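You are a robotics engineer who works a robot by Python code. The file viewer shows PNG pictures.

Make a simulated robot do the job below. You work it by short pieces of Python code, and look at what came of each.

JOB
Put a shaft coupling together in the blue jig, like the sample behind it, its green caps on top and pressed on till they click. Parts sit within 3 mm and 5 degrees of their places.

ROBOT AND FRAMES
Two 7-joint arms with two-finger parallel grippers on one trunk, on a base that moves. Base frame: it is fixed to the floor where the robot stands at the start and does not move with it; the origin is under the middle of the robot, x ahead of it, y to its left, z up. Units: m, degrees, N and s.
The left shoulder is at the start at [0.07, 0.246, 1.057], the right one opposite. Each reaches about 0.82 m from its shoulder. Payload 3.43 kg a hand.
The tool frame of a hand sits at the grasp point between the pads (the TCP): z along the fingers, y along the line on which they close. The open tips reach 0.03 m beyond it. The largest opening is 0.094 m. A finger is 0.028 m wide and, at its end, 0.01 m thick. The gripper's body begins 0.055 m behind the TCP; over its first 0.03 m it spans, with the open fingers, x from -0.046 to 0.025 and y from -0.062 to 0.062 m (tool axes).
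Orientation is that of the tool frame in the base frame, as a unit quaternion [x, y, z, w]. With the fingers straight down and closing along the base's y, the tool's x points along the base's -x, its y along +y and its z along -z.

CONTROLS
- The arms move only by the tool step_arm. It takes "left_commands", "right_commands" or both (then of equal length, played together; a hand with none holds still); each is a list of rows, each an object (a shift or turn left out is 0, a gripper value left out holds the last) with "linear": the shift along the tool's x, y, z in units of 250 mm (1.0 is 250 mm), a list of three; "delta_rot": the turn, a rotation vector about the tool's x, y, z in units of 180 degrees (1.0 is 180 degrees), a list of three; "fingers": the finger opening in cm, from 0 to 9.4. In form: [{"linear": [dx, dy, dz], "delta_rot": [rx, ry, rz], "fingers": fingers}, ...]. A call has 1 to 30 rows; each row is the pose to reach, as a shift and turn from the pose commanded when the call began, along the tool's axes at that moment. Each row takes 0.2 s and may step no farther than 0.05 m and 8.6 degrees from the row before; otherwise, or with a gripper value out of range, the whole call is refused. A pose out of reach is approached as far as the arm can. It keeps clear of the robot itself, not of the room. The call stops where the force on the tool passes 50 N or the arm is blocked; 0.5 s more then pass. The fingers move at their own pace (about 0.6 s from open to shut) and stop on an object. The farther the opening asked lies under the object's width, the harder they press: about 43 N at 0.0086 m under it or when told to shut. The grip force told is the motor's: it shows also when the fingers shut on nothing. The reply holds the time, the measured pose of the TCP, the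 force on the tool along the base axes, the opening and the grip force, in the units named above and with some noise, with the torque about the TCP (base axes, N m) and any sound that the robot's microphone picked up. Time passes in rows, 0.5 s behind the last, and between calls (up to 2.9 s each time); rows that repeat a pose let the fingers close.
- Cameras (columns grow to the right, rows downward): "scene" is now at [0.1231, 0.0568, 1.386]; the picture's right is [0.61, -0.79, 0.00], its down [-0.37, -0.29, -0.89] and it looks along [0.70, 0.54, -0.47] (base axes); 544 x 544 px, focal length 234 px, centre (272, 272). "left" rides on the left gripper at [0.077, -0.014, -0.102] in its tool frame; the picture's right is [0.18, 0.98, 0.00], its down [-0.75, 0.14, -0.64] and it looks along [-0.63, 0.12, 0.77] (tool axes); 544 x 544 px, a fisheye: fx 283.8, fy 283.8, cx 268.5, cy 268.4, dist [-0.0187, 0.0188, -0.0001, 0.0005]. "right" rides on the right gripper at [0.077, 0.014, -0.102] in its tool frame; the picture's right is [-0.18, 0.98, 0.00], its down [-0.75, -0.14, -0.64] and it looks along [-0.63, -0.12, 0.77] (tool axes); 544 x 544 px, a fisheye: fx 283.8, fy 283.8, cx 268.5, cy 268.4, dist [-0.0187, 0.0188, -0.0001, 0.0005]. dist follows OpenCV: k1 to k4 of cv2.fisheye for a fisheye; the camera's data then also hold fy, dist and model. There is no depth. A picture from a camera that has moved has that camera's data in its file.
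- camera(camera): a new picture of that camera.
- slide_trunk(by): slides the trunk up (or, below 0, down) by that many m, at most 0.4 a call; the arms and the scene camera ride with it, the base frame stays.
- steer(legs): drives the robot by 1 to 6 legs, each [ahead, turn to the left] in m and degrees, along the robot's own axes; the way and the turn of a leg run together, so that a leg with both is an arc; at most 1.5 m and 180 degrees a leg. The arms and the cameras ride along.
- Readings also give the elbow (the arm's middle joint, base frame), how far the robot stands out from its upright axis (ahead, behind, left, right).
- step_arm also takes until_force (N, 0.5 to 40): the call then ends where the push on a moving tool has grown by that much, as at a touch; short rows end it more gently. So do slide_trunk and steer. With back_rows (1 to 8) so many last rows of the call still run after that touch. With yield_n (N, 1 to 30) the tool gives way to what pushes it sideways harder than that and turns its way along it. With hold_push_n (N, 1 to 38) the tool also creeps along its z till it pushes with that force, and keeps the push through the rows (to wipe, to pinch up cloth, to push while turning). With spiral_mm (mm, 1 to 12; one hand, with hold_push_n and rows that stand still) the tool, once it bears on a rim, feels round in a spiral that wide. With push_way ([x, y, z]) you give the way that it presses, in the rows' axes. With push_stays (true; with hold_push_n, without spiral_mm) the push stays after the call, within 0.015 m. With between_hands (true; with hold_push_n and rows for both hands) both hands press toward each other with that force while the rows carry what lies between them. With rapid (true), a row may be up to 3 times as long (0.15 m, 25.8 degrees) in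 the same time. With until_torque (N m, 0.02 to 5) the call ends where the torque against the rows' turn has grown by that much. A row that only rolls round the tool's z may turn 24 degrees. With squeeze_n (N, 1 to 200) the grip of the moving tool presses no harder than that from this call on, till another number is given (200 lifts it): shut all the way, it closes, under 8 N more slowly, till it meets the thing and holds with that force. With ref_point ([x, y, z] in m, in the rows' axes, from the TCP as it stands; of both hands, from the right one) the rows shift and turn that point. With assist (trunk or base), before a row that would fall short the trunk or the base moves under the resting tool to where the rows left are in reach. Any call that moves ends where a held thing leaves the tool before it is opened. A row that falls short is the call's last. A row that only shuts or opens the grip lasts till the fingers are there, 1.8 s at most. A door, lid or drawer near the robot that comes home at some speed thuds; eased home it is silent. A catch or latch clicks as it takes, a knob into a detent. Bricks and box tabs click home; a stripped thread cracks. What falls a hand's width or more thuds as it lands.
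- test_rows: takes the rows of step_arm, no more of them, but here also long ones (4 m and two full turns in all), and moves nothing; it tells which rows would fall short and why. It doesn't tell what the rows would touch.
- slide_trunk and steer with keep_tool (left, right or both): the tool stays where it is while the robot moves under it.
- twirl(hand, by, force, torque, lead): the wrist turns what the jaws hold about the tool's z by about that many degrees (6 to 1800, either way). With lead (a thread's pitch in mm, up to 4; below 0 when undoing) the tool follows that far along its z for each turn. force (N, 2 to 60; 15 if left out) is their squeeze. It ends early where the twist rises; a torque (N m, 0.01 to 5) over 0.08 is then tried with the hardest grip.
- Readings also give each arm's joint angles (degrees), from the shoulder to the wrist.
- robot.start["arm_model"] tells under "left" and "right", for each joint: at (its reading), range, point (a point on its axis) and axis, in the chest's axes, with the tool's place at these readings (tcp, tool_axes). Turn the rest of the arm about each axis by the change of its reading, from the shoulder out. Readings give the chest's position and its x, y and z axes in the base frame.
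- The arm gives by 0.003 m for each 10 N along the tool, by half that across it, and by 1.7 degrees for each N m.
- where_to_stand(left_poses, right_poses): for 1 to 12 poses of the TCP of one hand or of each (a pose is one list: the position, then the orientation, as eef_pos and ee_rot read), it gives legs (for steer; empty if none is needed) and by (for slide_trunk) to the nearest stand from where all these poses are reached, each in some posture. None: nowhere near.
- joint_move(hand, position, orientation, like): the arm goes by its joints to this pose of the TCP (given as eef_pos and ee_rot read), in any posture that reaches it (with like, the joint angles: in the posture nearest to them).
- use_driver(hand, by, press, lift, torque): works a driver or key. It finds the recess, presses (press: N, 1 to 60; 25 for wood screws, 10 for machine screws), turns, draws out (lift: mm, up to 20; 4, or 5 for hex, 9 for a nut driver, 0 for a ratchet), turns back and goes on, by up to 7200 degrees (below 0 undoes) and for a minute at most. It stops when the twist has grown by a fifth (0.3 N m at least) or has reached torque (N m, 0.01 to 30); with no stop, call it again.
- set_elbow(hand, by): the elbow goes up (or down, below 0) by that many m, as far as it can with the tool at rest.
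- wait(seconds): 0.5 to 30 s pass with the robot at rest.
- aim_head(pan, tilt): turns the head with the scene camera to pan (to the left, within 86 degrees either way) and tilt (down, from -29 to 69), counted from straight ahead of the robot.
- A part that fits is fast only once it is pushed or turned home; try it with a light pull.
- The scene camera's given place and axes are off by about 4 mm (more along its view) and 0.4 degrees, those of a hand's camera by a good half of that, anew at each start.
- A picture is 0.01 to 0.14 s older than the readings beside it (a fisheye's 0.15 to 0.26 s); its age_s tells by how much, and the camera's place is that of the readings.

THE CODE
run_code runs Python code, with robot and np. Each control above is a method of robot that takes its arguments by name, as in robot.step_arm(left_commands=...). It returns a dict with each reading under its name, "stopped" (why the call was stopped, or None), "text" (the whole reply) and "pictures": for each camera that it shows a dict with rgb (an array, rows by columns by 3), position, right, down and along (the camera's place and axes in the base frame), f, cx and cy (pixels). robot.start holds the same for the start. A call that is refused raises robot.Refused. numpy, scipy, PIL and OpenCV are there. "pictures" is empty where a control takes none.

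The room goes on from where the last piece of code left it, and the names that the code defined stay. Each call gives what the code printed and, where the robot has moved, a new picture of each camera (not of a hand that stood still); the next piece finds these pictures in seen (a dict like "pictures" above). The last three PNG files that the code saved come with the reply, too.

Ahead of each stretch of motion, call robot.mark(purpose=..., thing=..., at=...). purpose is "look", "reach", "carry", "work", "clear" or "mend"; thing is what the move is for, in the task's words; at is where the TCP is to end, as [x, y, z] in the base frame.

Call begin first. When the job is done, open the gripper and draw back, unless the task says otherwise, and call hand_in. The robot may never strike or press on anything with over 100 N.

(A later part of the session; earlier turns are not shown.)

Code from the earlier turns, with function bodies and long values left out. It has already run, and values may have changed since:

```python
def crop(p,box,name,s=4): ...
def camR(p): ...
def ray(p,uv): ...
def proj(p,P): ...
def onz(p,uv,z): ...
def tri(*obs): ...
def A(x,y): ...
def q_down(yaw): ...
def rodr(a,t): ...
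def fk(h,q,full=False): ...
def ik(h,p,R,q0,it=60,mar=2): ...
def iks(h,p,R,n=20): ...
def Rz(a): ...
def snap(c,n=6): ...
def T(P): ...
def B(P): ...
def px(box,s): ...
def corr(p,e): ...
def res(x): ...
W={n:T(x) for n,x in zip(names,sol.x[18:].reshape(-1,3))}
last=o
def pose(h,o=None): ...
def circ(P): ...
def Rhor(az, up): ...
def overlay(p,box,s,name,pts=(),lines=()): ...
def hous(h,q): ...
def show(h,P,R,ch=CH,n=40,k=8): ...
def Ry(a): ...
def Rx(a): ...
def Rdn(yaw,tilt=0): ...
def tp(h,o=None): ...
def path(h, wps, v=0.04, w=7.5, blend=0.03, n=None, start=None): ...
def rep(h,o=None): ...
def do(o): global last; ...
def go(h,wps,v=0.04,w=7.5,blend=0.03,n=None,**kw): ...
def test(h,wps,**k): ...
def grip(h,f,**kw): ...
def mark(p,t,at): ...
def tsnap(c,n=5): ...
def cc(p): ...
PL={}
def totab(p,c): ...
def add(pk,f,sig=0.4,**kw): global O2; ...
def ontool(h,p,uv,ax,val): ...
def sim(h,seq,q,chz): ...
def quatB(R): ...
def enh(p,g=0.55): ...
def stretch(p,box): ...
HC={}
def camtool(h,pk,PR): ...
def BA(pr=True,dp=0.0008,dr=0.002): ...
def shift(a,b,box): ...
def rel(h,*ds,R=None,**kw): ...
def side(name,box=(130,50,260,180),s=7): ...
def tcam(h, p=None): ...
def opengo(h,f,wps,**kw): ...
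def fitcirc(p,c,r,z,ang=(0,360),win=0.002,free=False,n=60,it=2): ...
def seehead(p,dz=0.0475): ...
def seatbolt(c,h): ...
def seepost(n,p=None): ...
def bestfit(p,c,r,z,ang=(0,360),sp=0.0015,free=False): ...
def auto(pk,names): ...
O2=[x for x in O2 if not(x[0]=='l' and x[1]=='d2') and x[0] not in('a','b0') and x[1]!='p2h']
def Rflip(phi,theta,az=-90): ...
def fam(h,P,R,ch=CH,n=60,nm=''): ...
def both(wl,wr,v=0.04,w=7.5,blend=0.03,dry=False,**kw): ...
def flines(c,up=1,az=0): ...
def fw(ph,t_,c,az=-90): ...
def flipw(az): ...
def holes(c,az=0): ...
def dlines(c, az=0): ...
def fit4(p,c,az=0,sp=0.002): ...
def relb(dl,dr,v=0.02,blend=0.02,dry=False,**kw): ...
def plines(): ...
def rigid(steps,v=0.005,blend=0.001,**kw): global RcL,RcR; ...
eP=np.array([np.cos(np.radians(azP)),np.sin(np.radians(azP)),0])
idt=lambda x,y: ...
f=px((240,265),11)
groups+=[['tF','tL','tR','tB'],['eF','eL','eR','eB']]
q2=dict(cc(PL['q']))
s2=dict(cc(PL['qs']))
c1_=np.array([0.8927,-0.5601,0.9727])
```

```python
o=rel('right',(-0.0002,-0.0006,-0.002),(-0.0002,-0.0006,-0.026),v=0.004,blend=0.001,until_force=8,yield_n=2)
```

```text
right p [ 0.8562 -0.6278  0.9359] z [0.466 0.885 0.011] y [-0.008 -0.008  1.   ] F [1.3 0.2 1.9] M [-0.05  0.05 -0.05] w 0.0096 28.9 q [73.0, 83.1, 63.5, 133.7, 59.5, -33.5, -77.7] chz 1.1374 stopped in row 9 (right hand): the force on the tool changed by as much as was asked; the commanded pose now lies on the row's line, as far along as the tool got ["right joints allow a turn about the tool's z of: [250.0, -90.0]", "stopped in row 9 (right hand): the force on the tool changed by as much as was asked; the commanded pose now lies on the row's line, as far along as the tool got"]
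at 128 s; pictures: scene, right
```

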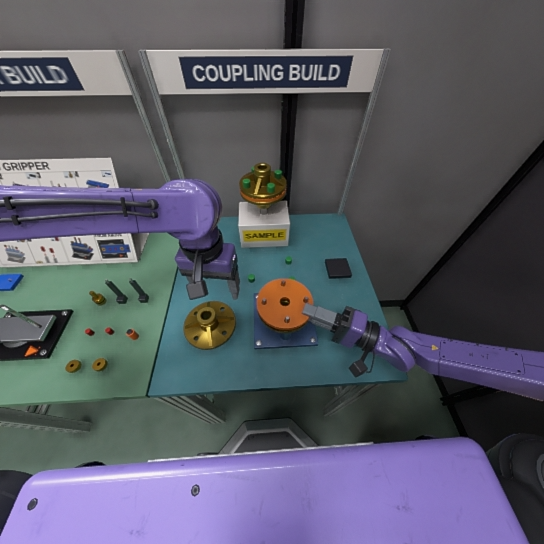

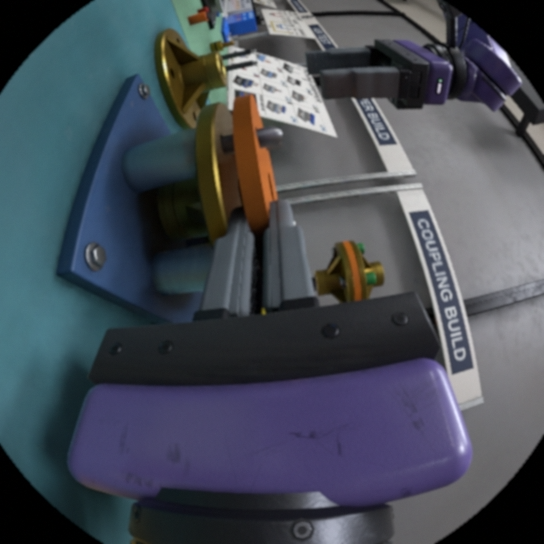

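```python
P,R=tp('right');mark('clear','orange disc',P+0.09*eP+[0,0,0.005])
row=lambda d,f=None:{'linear':(R.T@np.array(d,float)/0.25).tolist(),**({'fingers':f} if f else {})}
up=np.array([0,0,0.0052])
rows=[row(up*0.6),row(up),row(up,1.8),row(up+0.001*eP,1.8)]+[row(up+k*eP,1.8) for k in(0.005,0.010,0.015,0.020,0.026,0.04,0.06,0.08,0.09)]
o=do(robot.step_arm(right_commands=rows));rep('right')
```

```text
right p [ 0.8142 -0.7053  0.9406] z [0.464 0.886 0.008] y [-0.006 -0.006  1.   ] F [0.4 0.6 0. ] M [-0.   -0.04  0.03] w 0.0186 0.1 q [71.8, 103.0, 62.4, 135.4, 34.5, -45.2, -50.4] chz 1.1374 None ["right joints allow a turn about the tool's z of: [230.0, -190.0]"]
at 132 s; pictures: scene, right
```

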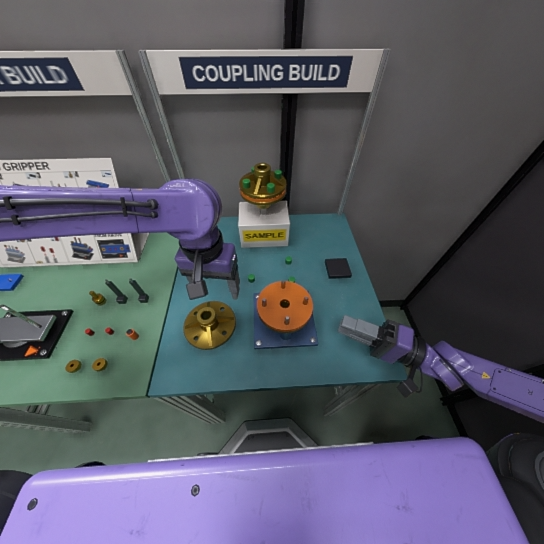

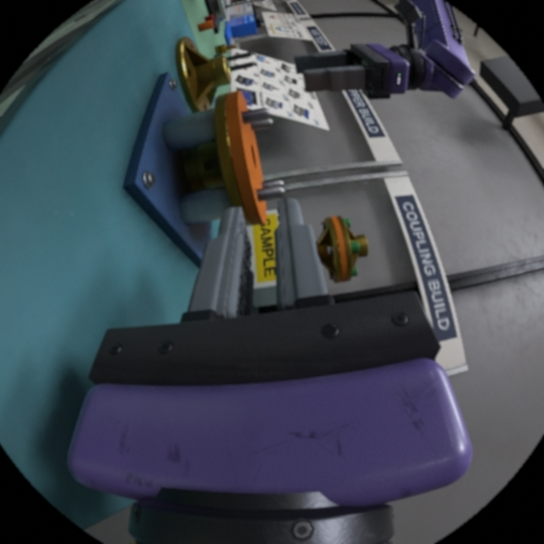

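```python
side('a.png',(110,70,310,260),6);PL['r']=tsnap('left',8);crop(enh(PL['r'],0.8),(0,60,200,290),'b.png',4)
```

```text
at 132 s; pictures: a.png, b.png
```

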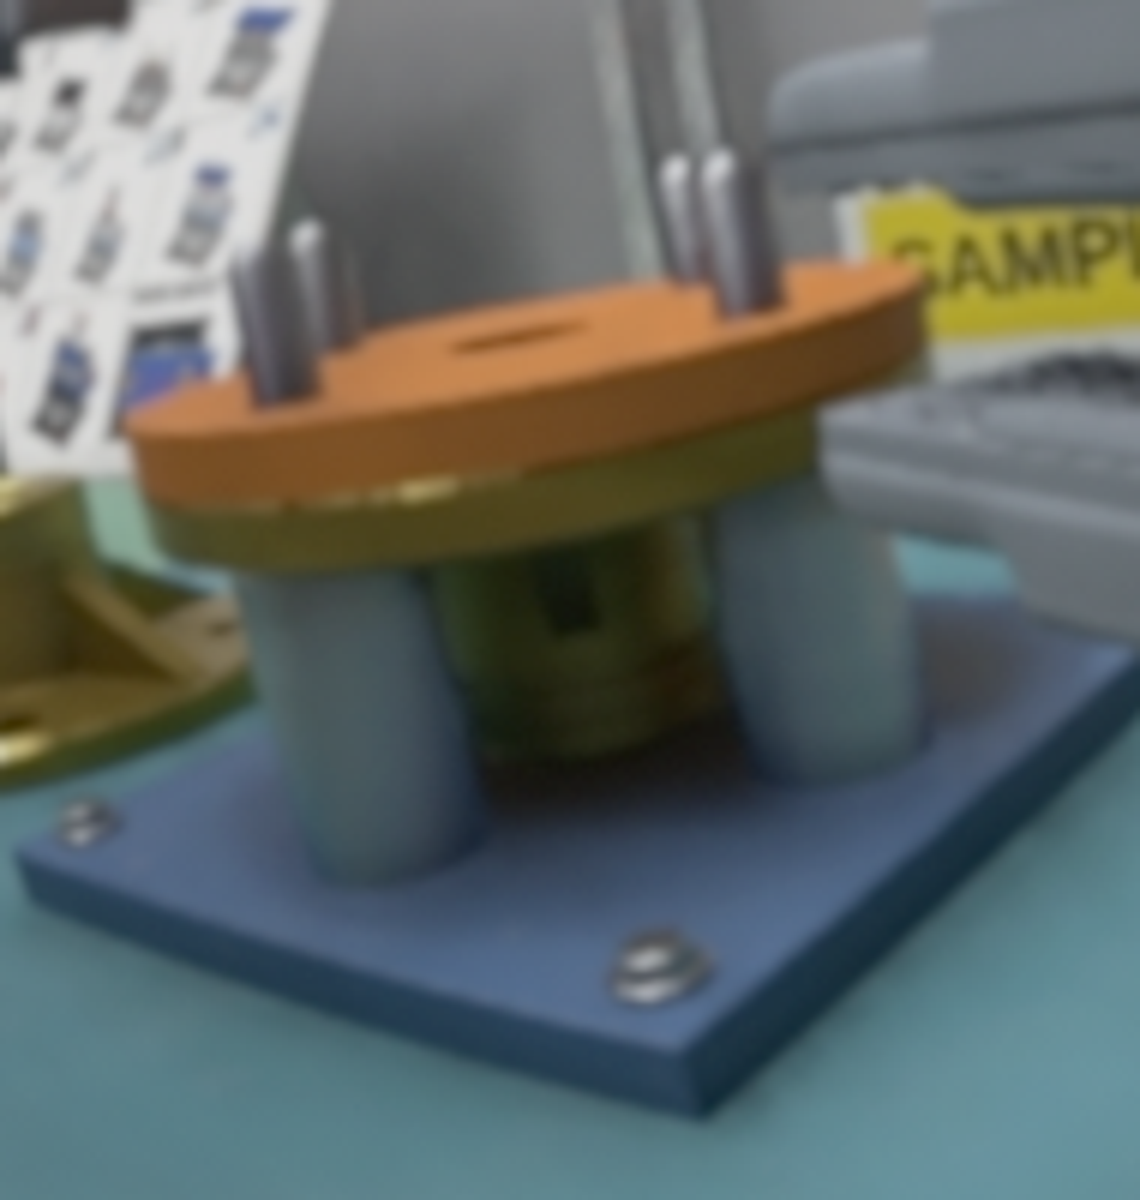

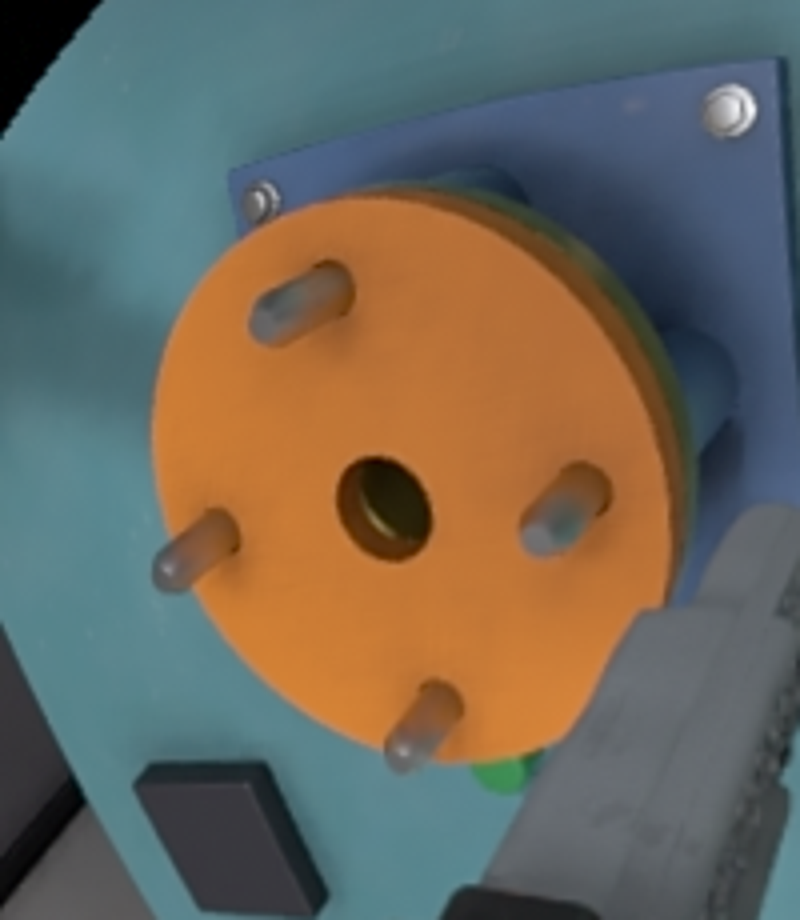

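```python
hub=(W['hL1']+W['hL3'])/2;azh=np.degrees(np.arctan2(*(W['hL3']-W['hL1'])[1::-1]));print(hub,azh)
t=np.r_[hub[:2],0.913];mark('reach','flange',t)
go('left',[(t+[0,0,0.05],Rdn(azh),6.8),(t,None,None)],blend=0.02,v=0.03)
assert np.linalg.norm(tp('left')[0]-t)<0.005
grip('left',0)
assert 0.043<last['left_gripper_width']<0.05
P,R=tp('left');zg=P[2];off=R.T@(hub-P);Rp=Rz(-azh-0.2)@R
J=np.mean([W[k] for k in('tF','tL','tR','tB')],0);t=np.r_[(J-Rp@off)[:2],zg+0.1165]
mark('carry','flange',t-[0,0,0.038])
go('left',[(P+[0,0,0.10],None,None),(np.r_[P[0],P[1]-0.05,t[2]+0.008],Rz(12)@R,None),(t+[0,0.01,0.006],Rp,None),(t,None,None)],v=0.03,blend=0.025)
```

```text
[ 0.8864 -0.3646  0.8596] -36.92913976016705
left p [ 0.8869 -0.3646  0.9137] z [ 0.004 -0.002 -1.   ] y [0.601 0.799 0.001] F [-0.9 -0.3 -0.4] M [-0.01 -0.01 -0.01] w 0.0691 0.1 q [116.2, 42.7, 56.9, 122.0, -58.0, -80.4, 57.9] chz 1.1373 None ["left joints allow a turn about the tool's z of: [240.0, -190.0]"]
left p [ 0.8874 -0.3644  0.9137] z [ 0.004 -0.002 -1.   ] y [0.601 0.799 0.001] F [ 0.7 -0.2  0.6] M [-0.    0.04 -0.04] w 0.0468 43.1 q [116.3, 42.7, 56.9, 122.0, -58.0, -80.4, 57.9] chz 1.1373 None ["left joints allow a turn about the tool's z of: [240.0, -190.0]"]
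left p [ 0.8994 -0.5509  1.0441] z [ 0.008  0.085 -0.996] y [0.006 0.996 0.085] F [ 0.7 -1.2 -1.8] M [ 0.11 -0.04  0.  ] w 0.0 33.1 q [133.0, 3.4, 63.0, 93.0, -21.2, -89.1, 97.2] chz 1.135 stopped in row 12 (left hand): the force on the tool passed its limit at 70 N (the readings are from after the stop); the commanded pose is now the measured one ["left joints allow a turn about the tool's z of: [330.0, -110.0]", 'stops so far: 1, the hardest at 70 N', 'stopped in row 12 (left hand): the force on the tool passed its limit at 70 N (the readings are from after the stop); the commanded pose is now the measured one']
at 138 s; hardest force stop 70 N; pictures: scene, right, left
```

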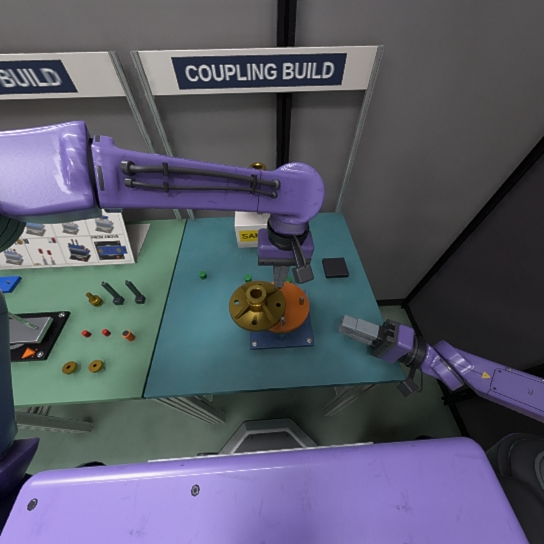

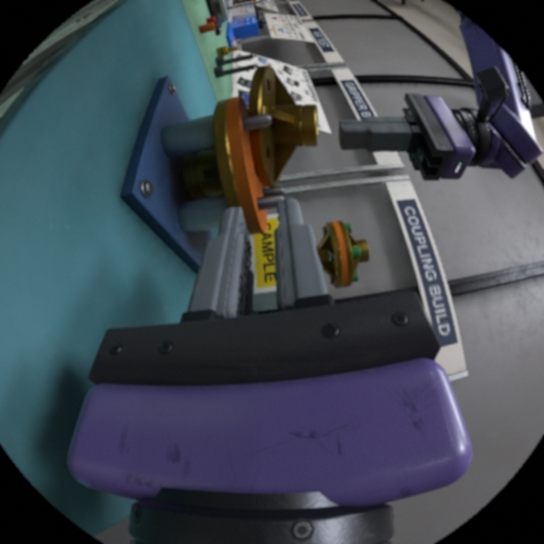

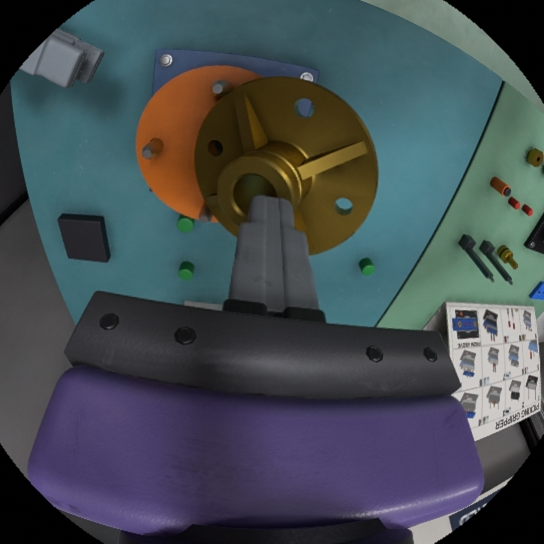

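```python
PL['t']=tsnap('left',10);PL['tr']=tsnap('right',10);PL['ts']=tsnap('scene',10)
pl=tcam('left',PL['t']);P,R=tp('left');c0=P+R@off;print(c0)
for h in holes(c0)[1:]: print(bestfit(pl,h,0.0063,h[2],sp=0.002))
overlay(enh(pl,0.8),(100,60,440,320),4,'a.png',pts=[W[k] for k in groups[1]]);side('b.png',(110,70,350,260),5);crop(enh(PL['ts'],0.8),(240,265,330,355),'c.png',9)
```

```text
[ 0.899  -0.547   0.9902]
(array([ 0.8963, -0.4975,  0.9902]), 0.0063, 0.14773784748948235)
(array([ 0.8474, -0.5447,  0.9902]), 0.0063, 0.35662060368824267)
(array([ 0.8998, -0.5953,  0.9902]), 0.0063, 0.2440120131587901)
at 138 s; pictures: a.png, b.png, c.png
```

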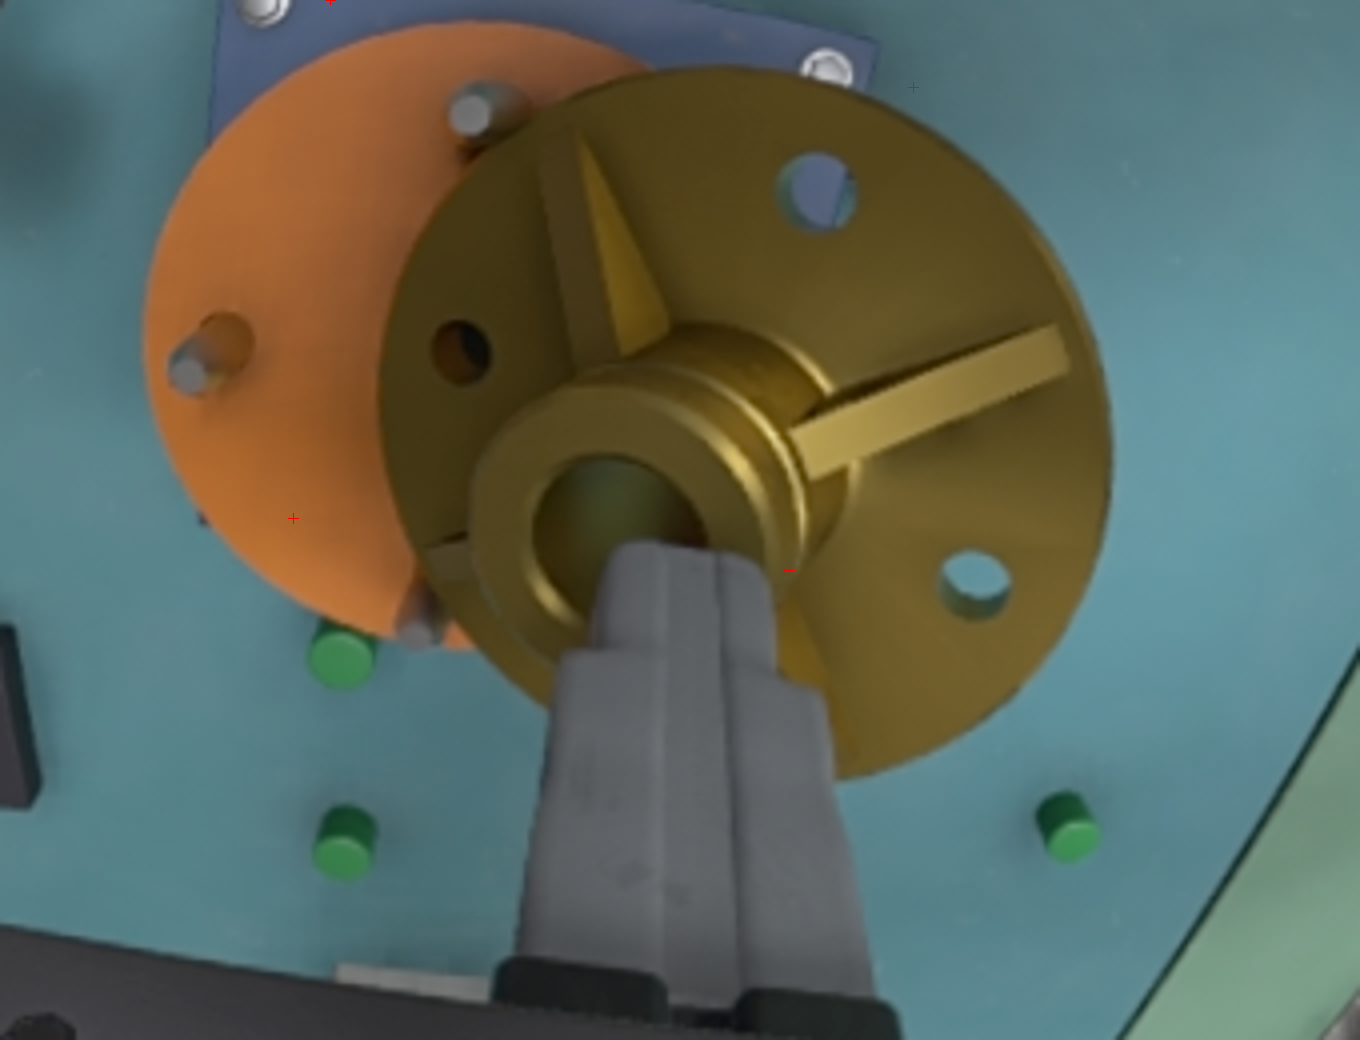

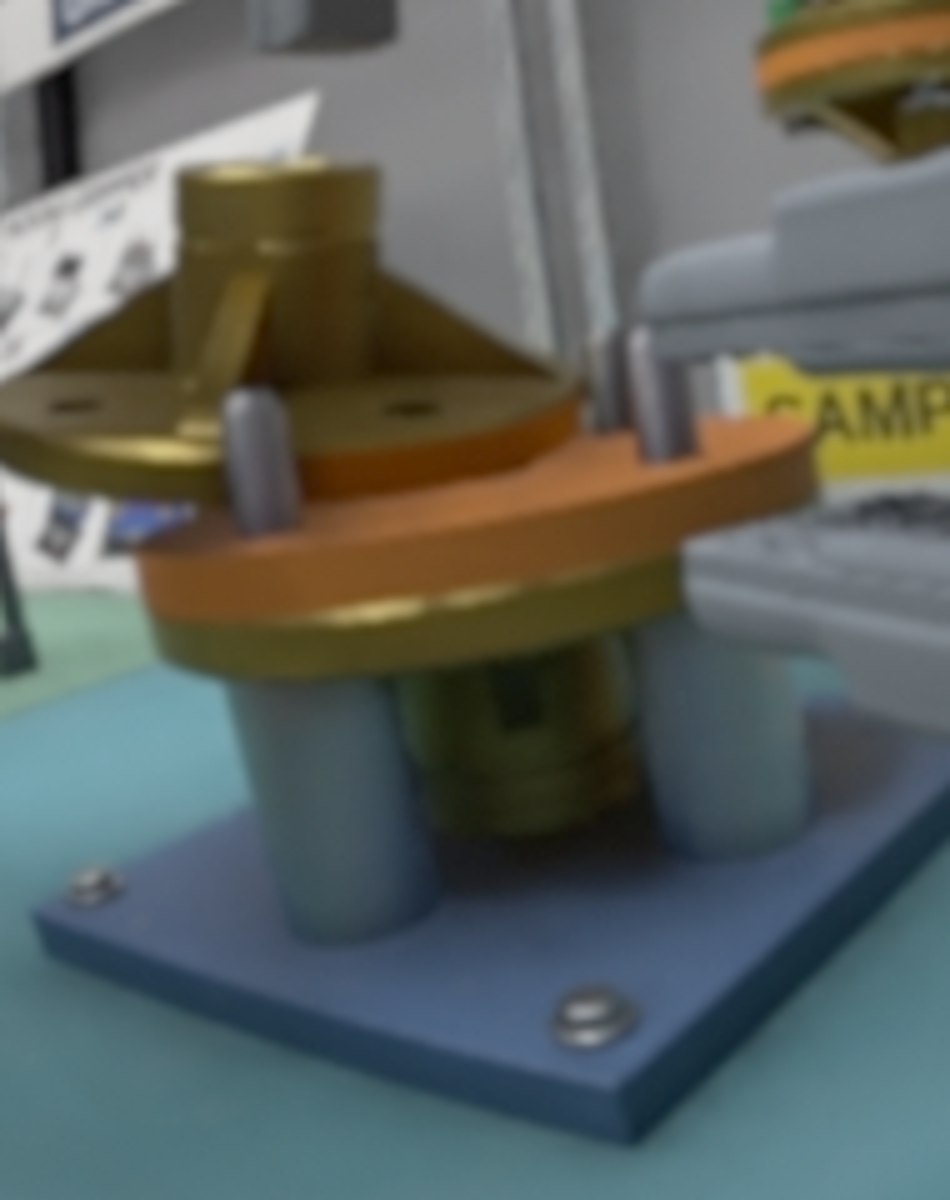

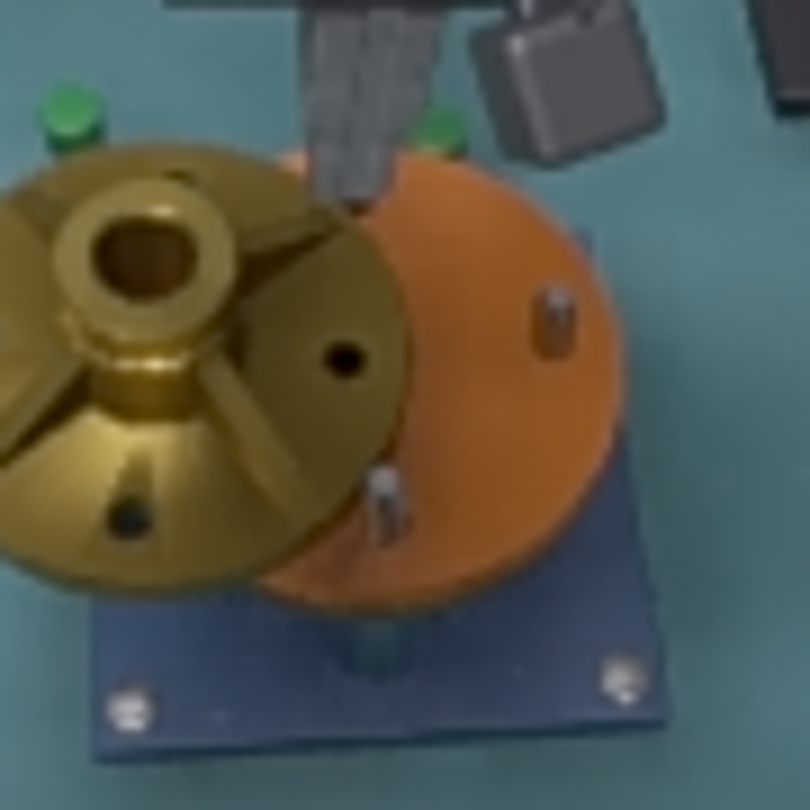

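```python
print(last['text'])
print(shift(PL['t'],tsnap('left'),(200,70,380,190)))
crop(enh(PL['t'],0.8),(100,30,420,290),'a.png',5);crop(enh(PL['ts'],0.8),(190,255,330,365),'b.png',10);crop(enh(PL['tr'],0.7),(110,50,350,250),'c.png',6)
```

```text
time_s: 137.8
left_eef_pos: [0.9268, 0.5035, 1.0441]
left_ee_rot: [-0.497, 0.867, 0.039, -0.018]
left_wrist_force: [1.4, 0.0, -1.8]
left_moment: [0.09, 0.07, 0.0]
left_gripper_width: 0.0
left_gripper_force: 33.1
left_joint angles: [133.0, 3.4, 63.0, 93.0, -21.2, -89.1, 97.2]
left_elbow: [0.6123, 0.5352, 1.3243]
right_eef_pos: [1.0247, 0.3516, 0.9371]
right_ee_rot: [-0.195, 0.675, 0.683, -0.199]
right_wrist_force: [0.0, 0.5, -0.9]
right_moment: [0.03, 0.0, 0.06]
right_gripper_width: 0.0186
right_gripper_force: 0.0
right_joint angles: [71.8, 103.1, 62.4, 135.1, 34.5, -45.7, -49.9]
right_elbow: [1.1496, -0.0772, 1.136]
left joints allow a turn about the tool's z of: [330.0, -110.0]
trunk travel left (down, up): [-0.718, 0.122]
robot x, y, heading: [0.676, 0.1641, 60.5]
stands out: [0.473, 0.272, 0.309, 0.61]
chest position: [0.6794, 0.1614, 1.135]
chest axes: [[0.4976, 0.8674, -0.0012], [-0.8674, 0.4976, 0.0057], [0.0055, -0.0018, 1.0]]
head pan, tilt: [-4.0, 51.9]
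stops so far: 1, the hardest at 70 N
stopped in row 12 (left hand): the force on the tool passed its limit at 70 N (the readings are from after the stop); the commanded pose is now the measured one
[ 0.0006 -0.0022]
at 138 s; pictures: a.png, b.png, c.png
```

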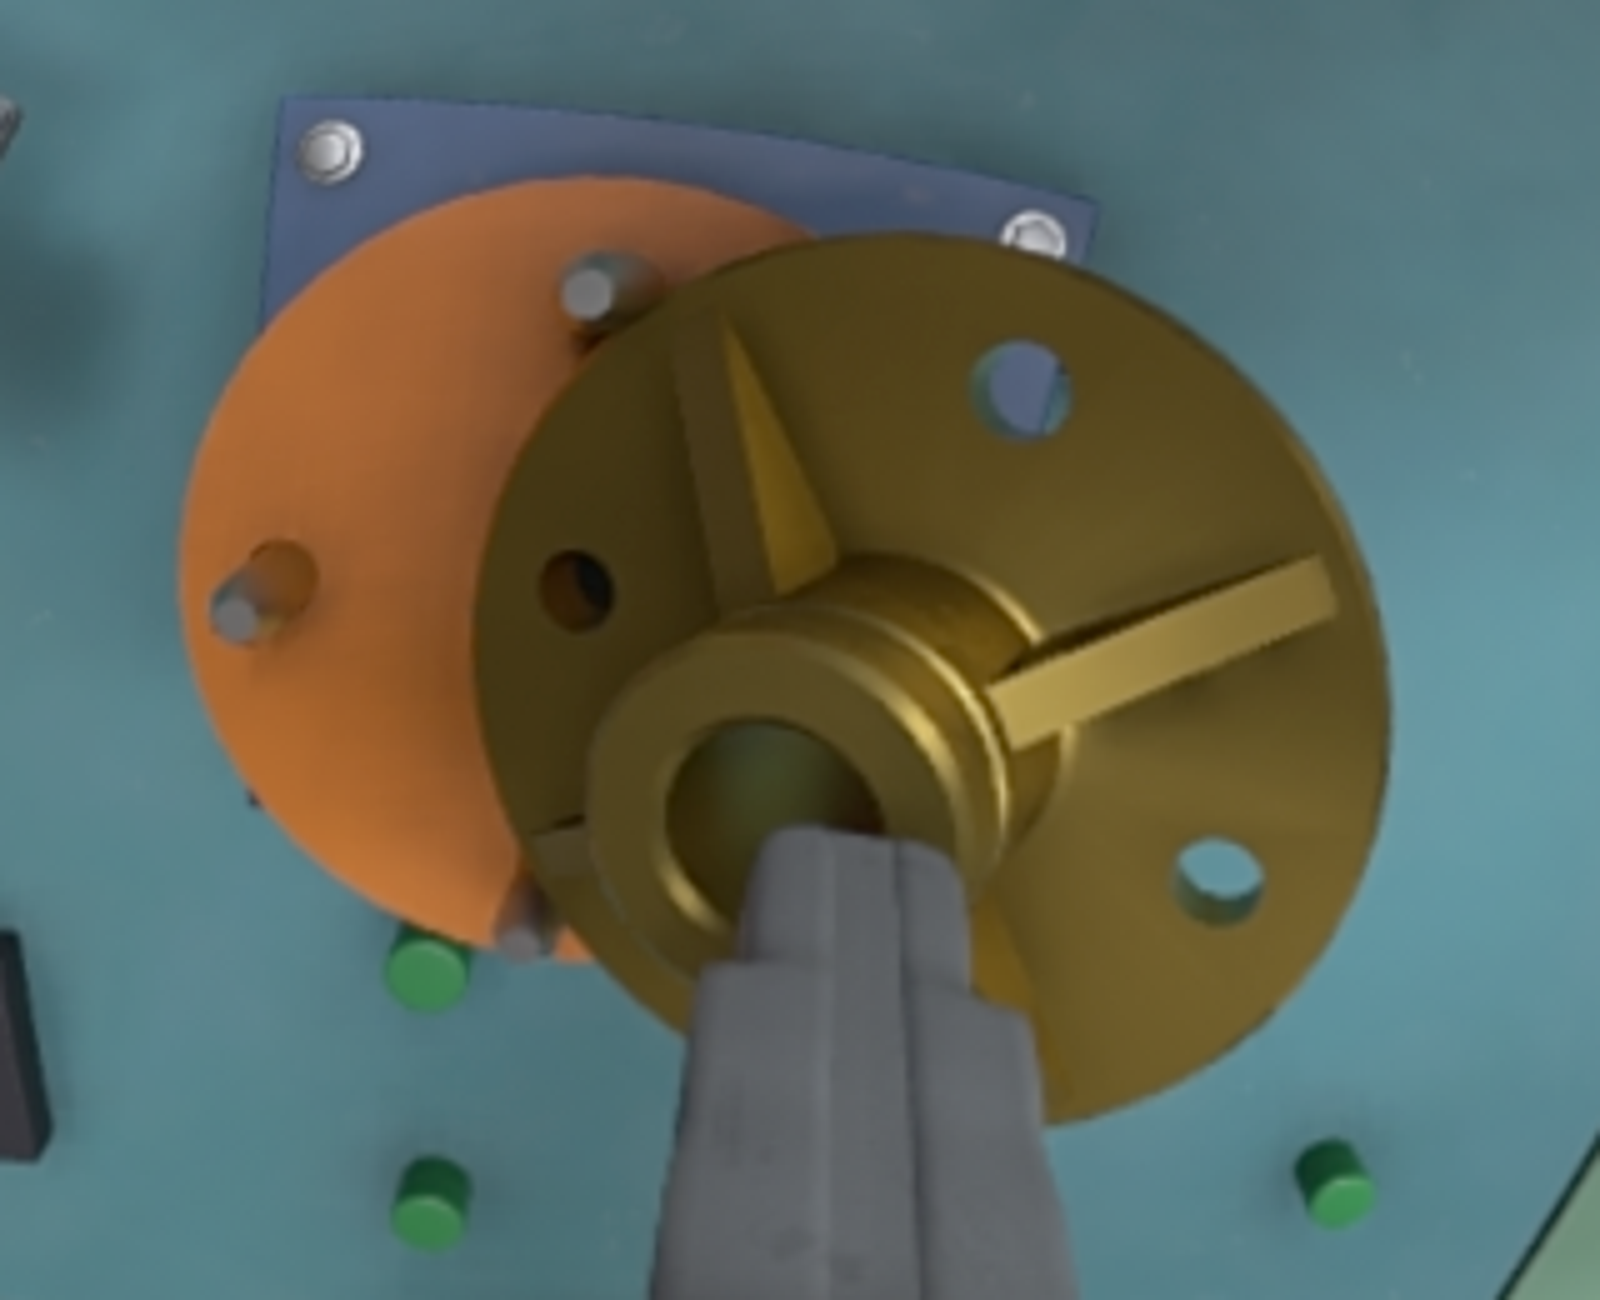

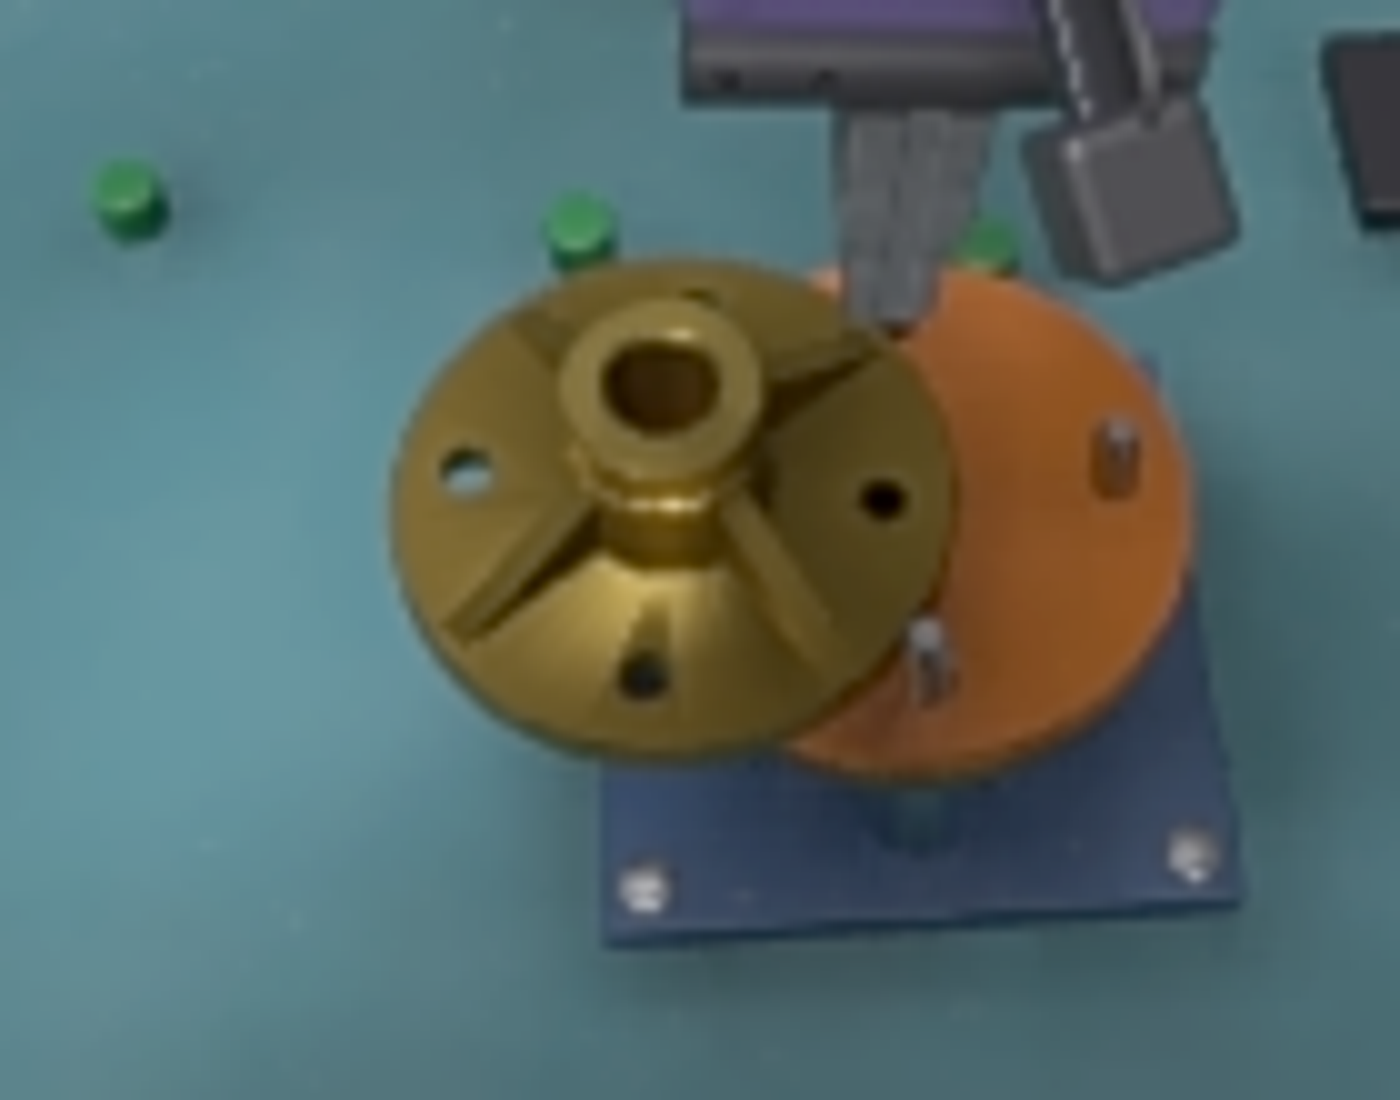

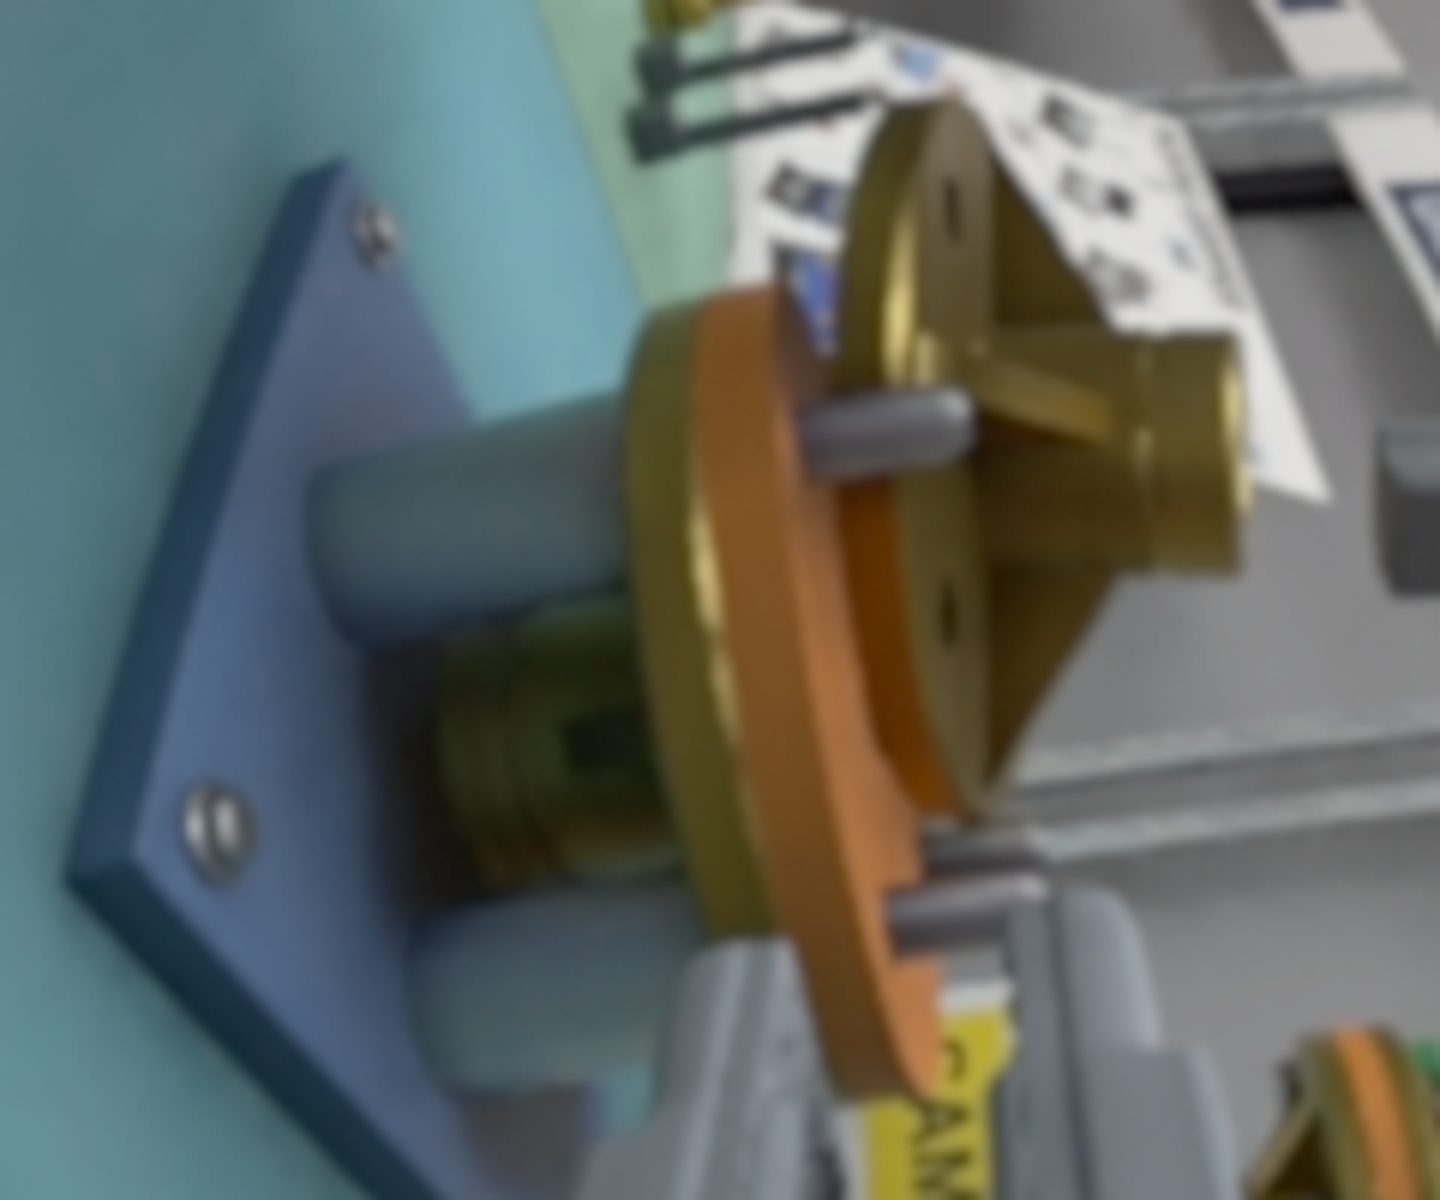

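```python
add('t',px((100,30),5),sFR=(324,153),sFL=(1035,244),c4=(429,1215),c1=(1340,1196),c3=(426,973),gR=(577,591),gF=(1020,390),gL=(1219,882),gH=(767,832),uF=(588,291),uR=(235,620))
add('ts',px((190,255),10),0.3,sFL=(644,887),sFR=(1194,853),c1=(128,185),c2=(578,219),gL=(467,470),gR=(883,499),gF=(642,677),gH=(660,381),uF=(925,637),uR=(1119,433))
add('tr',px((110,50),6),sFL=(385,228),sFR=(233,828),gF=(952,210),gR=(948,617),uF=(970,417),gH=(1232,453))
BA(pr=False,dp=0.001)
for k in('gL','gR','gF','gH','uF','tF','uR','tR'): print(k,W[k])
gc=(W['gL']+W['gR'])/2;n1=np.cross(W['gL']-gc,W['gF']-gc);n1/=np.linalg.norm(n1);n2=(W['gH']-gc);print(gc,n1,n2/np.linalg.norm(n2),np.linalg.norm(n2),W['tL'])
def fromcam(h,p=None):
    p=p or tsnap(h,1);Rc=camR(p);Rh=camR(HC[h]);R=Rc@Rh.T;return np.array(p['position'])-R@HC[h]['position'],R
print(fromcam('left',PL['t']),tp('left'))
```

```text
cost 599.7658720819384 265
[[ 0.0063 -0.0015  0.0052 -0.0081 -0.0047 -0.0076]
 [ 0.0003 -0.0008  0.0053 -0.0021 -0.0044  0.0003]
 [ 0.0032 -0.0013 -0.0052 -0.0033  0.0039  0.0006]]
1left [ 0.8 -0.5  0.1  3.2  1.4  1.1]; 1right [-0.8  0.2  0.4  0.8  2.1 -1. ]; 1scene [-1.1  0.7 -1.4 -0.2  1.  -0.5]; c [ 0.5 -0.8 -0.   0.7  0.5  1.8]; d [ 1.6  0.3  1.3 -0.1  0.9  0.1]; e [ 1.5 -1.6  1.6  0.1  1.8  2.4]; f [-0.4 -0.3  1.6  1.3  1.1 -1.4]; g [-0.4  2.6 -2.6 -0.8  0.8 -1.5]; h [-0.3  1.2 -0.2 -0.2  0.9  2.2]; i [-1.4 -0.4 -0.1 -0.2  0.5 -1.9]; j [-0.5  0.6 -0.9 -0.7 -2.4 -1.4]; k [-0.1 -1.  -0.6  0.5  0.6  0.1]; l [ 0.  -0.7  1.  -1.2 -1.8 -1.2]; m [-0.4  0.4  0.5 -0.2 -0.5  0.3]; o [0.1 0.9 0.2 0.6 0.4 0.5]; or [-1.7  0.7 -0.4 -0.  -0.2  1.7]; os [0.3 0.2 0.9 0.5 0.3 0.5]; p [-0.1 -0.2 -0.  -0.7 -7.7 10.4]; ps [-0.4  0.3  0.7 -0.3 -0.5 -1.4]; q [ 0.  -0.5  0.6  1.   1.2 -0.1]; qr [-0.   2.5 -2.6 -1.4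 -0.6  0.5]; qs [ 0.5 -0.4  0.  -0.1 -0.1 -0.2]; t [ 31.5   1.3  -5.9 -13.8  -3.  -22.5]; tr [ -1.1 -16.2   1.4  -1.5  -1.9  -1.4]; ts [ 1.3 -1.  -0.2 -1.  -1.5  0.5]; 
  bad 1right sBL [0.4195 1.0799]
  bad 1right c1 [-0.7575  1.1537]
  bad 1left sFL [-1.0794  0.2096]
  bad o fR [ 1.7015 -0.1491]
  bad t gH [ 1.2772 -0.6531]
  bad t uF [-0.1672  1.8958]
  bad ts gL [-0.2892 -7.4637]
  bad ts gR [ 2.0569 -0.5221]
  bad ts gF [ 3.2276 -2.8894]
  bad ts gH [11.0262 -3.361 ]
  bad tr sFL [-2.581   0.7299]
  bad tr sFR [ 0.7232 -1.3193]
  bad tr uF [-0.1092 -2.1129]
  bad tr gH [0.2528 6.4042]
gL [ 0.907  -0.4605  0.9631]
gR [ 0.8837 -0.5618  0.946 ]
gF [ 0.8412 -0.508   0.9592]
gH [ 0.8926 -0.5326  0.9981]
uF [ 0.8394 -0.565   0.9559]
tF [ 0.8433 -0.5605  0.9519]
uR [ 0.8892 -0.6111  0.9551]
tR [ 0.8923 -0.6103  0.9518]
[ 0.8954 -0.5111  0.9545] [ 0.0746 -0.1826  0.9803] [-0.0575 -0.4418  0.8953] 0.04860914388242652 [ 0.893  -0.5111  0.9519]
(array([ 0.9007, -0.5579,  1.043 ]), array([[-0.9999,  0.0093,  0.0112],
       [ 0.0102,  0.9963,  0.0852],
       [-0.0104,  0.0853, -0.9963]])) (array([ 0.8994, -0.5509,  1.0441]), array([[-1.    ,  0.0058,  0.0081],
       [ 0.0065,  0.9963,  0.0854],
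       [-0.0075,  0.0855, -0.9963]]))
at 138 s; pictures: none, as the robot has not moved
```

```python
O2=[x for x in O2 if x[0] not in('t','ts','tr','p')]
O2=[x for x in O2 if x[1] not in('tL','tR','tB')]
for k in('gL','gR','gF','gH','uF','uR'): W.pop(k)
mark('mend','flange',tp('left')[0])
o=do(robot.wait(seconds=1.0));rep('left');rep('right')
PL['t']=tsnap('left',10);PL['tr']=tsnap('right',10);PL['ts']=tsnap('scene',10)
crop(enh(PL['t'],0.8),(120,30,440,290),'a.png',5);crop(enh(PL['ts'],0.8),(190,255,330,365),'b.png',10);crop(enh(PL['tr'],0.7),(110,40,350,240),'c.png',6)
```

```text
left p [ 0.8997 -0.5403  1.0458] z [ 0.012  0.057 -0.998] y [-0.     0.998  0.057] F [ 0.4 -0.5  1. ] M [-0.    0.02  0.  ] w 0.0 33.2 q [133.0, 4.9, 63.0, 94.2, -22.0, -87.8, 96.7] chz 1.1374 None ['stops so far: 1, the hardest at 70 N']
right p [ 0.8169 -0.7042  0.9417] z [0.46  0.888 0.009] y [-0.008 -0.006  1.   ] F [-0.5 -0.3  0.4] M [-0.01  0.02 -0.03] w 0.0186 0.0 q [71.9, 102.9, 62.3, 135.4, 34.5, -45.2, -50.4] chz 1.1374 None ['stops so far: 1, the hardest at 70 N']
at 139 s; pictures: scene, right, left, a.png, b.png, c.png
```

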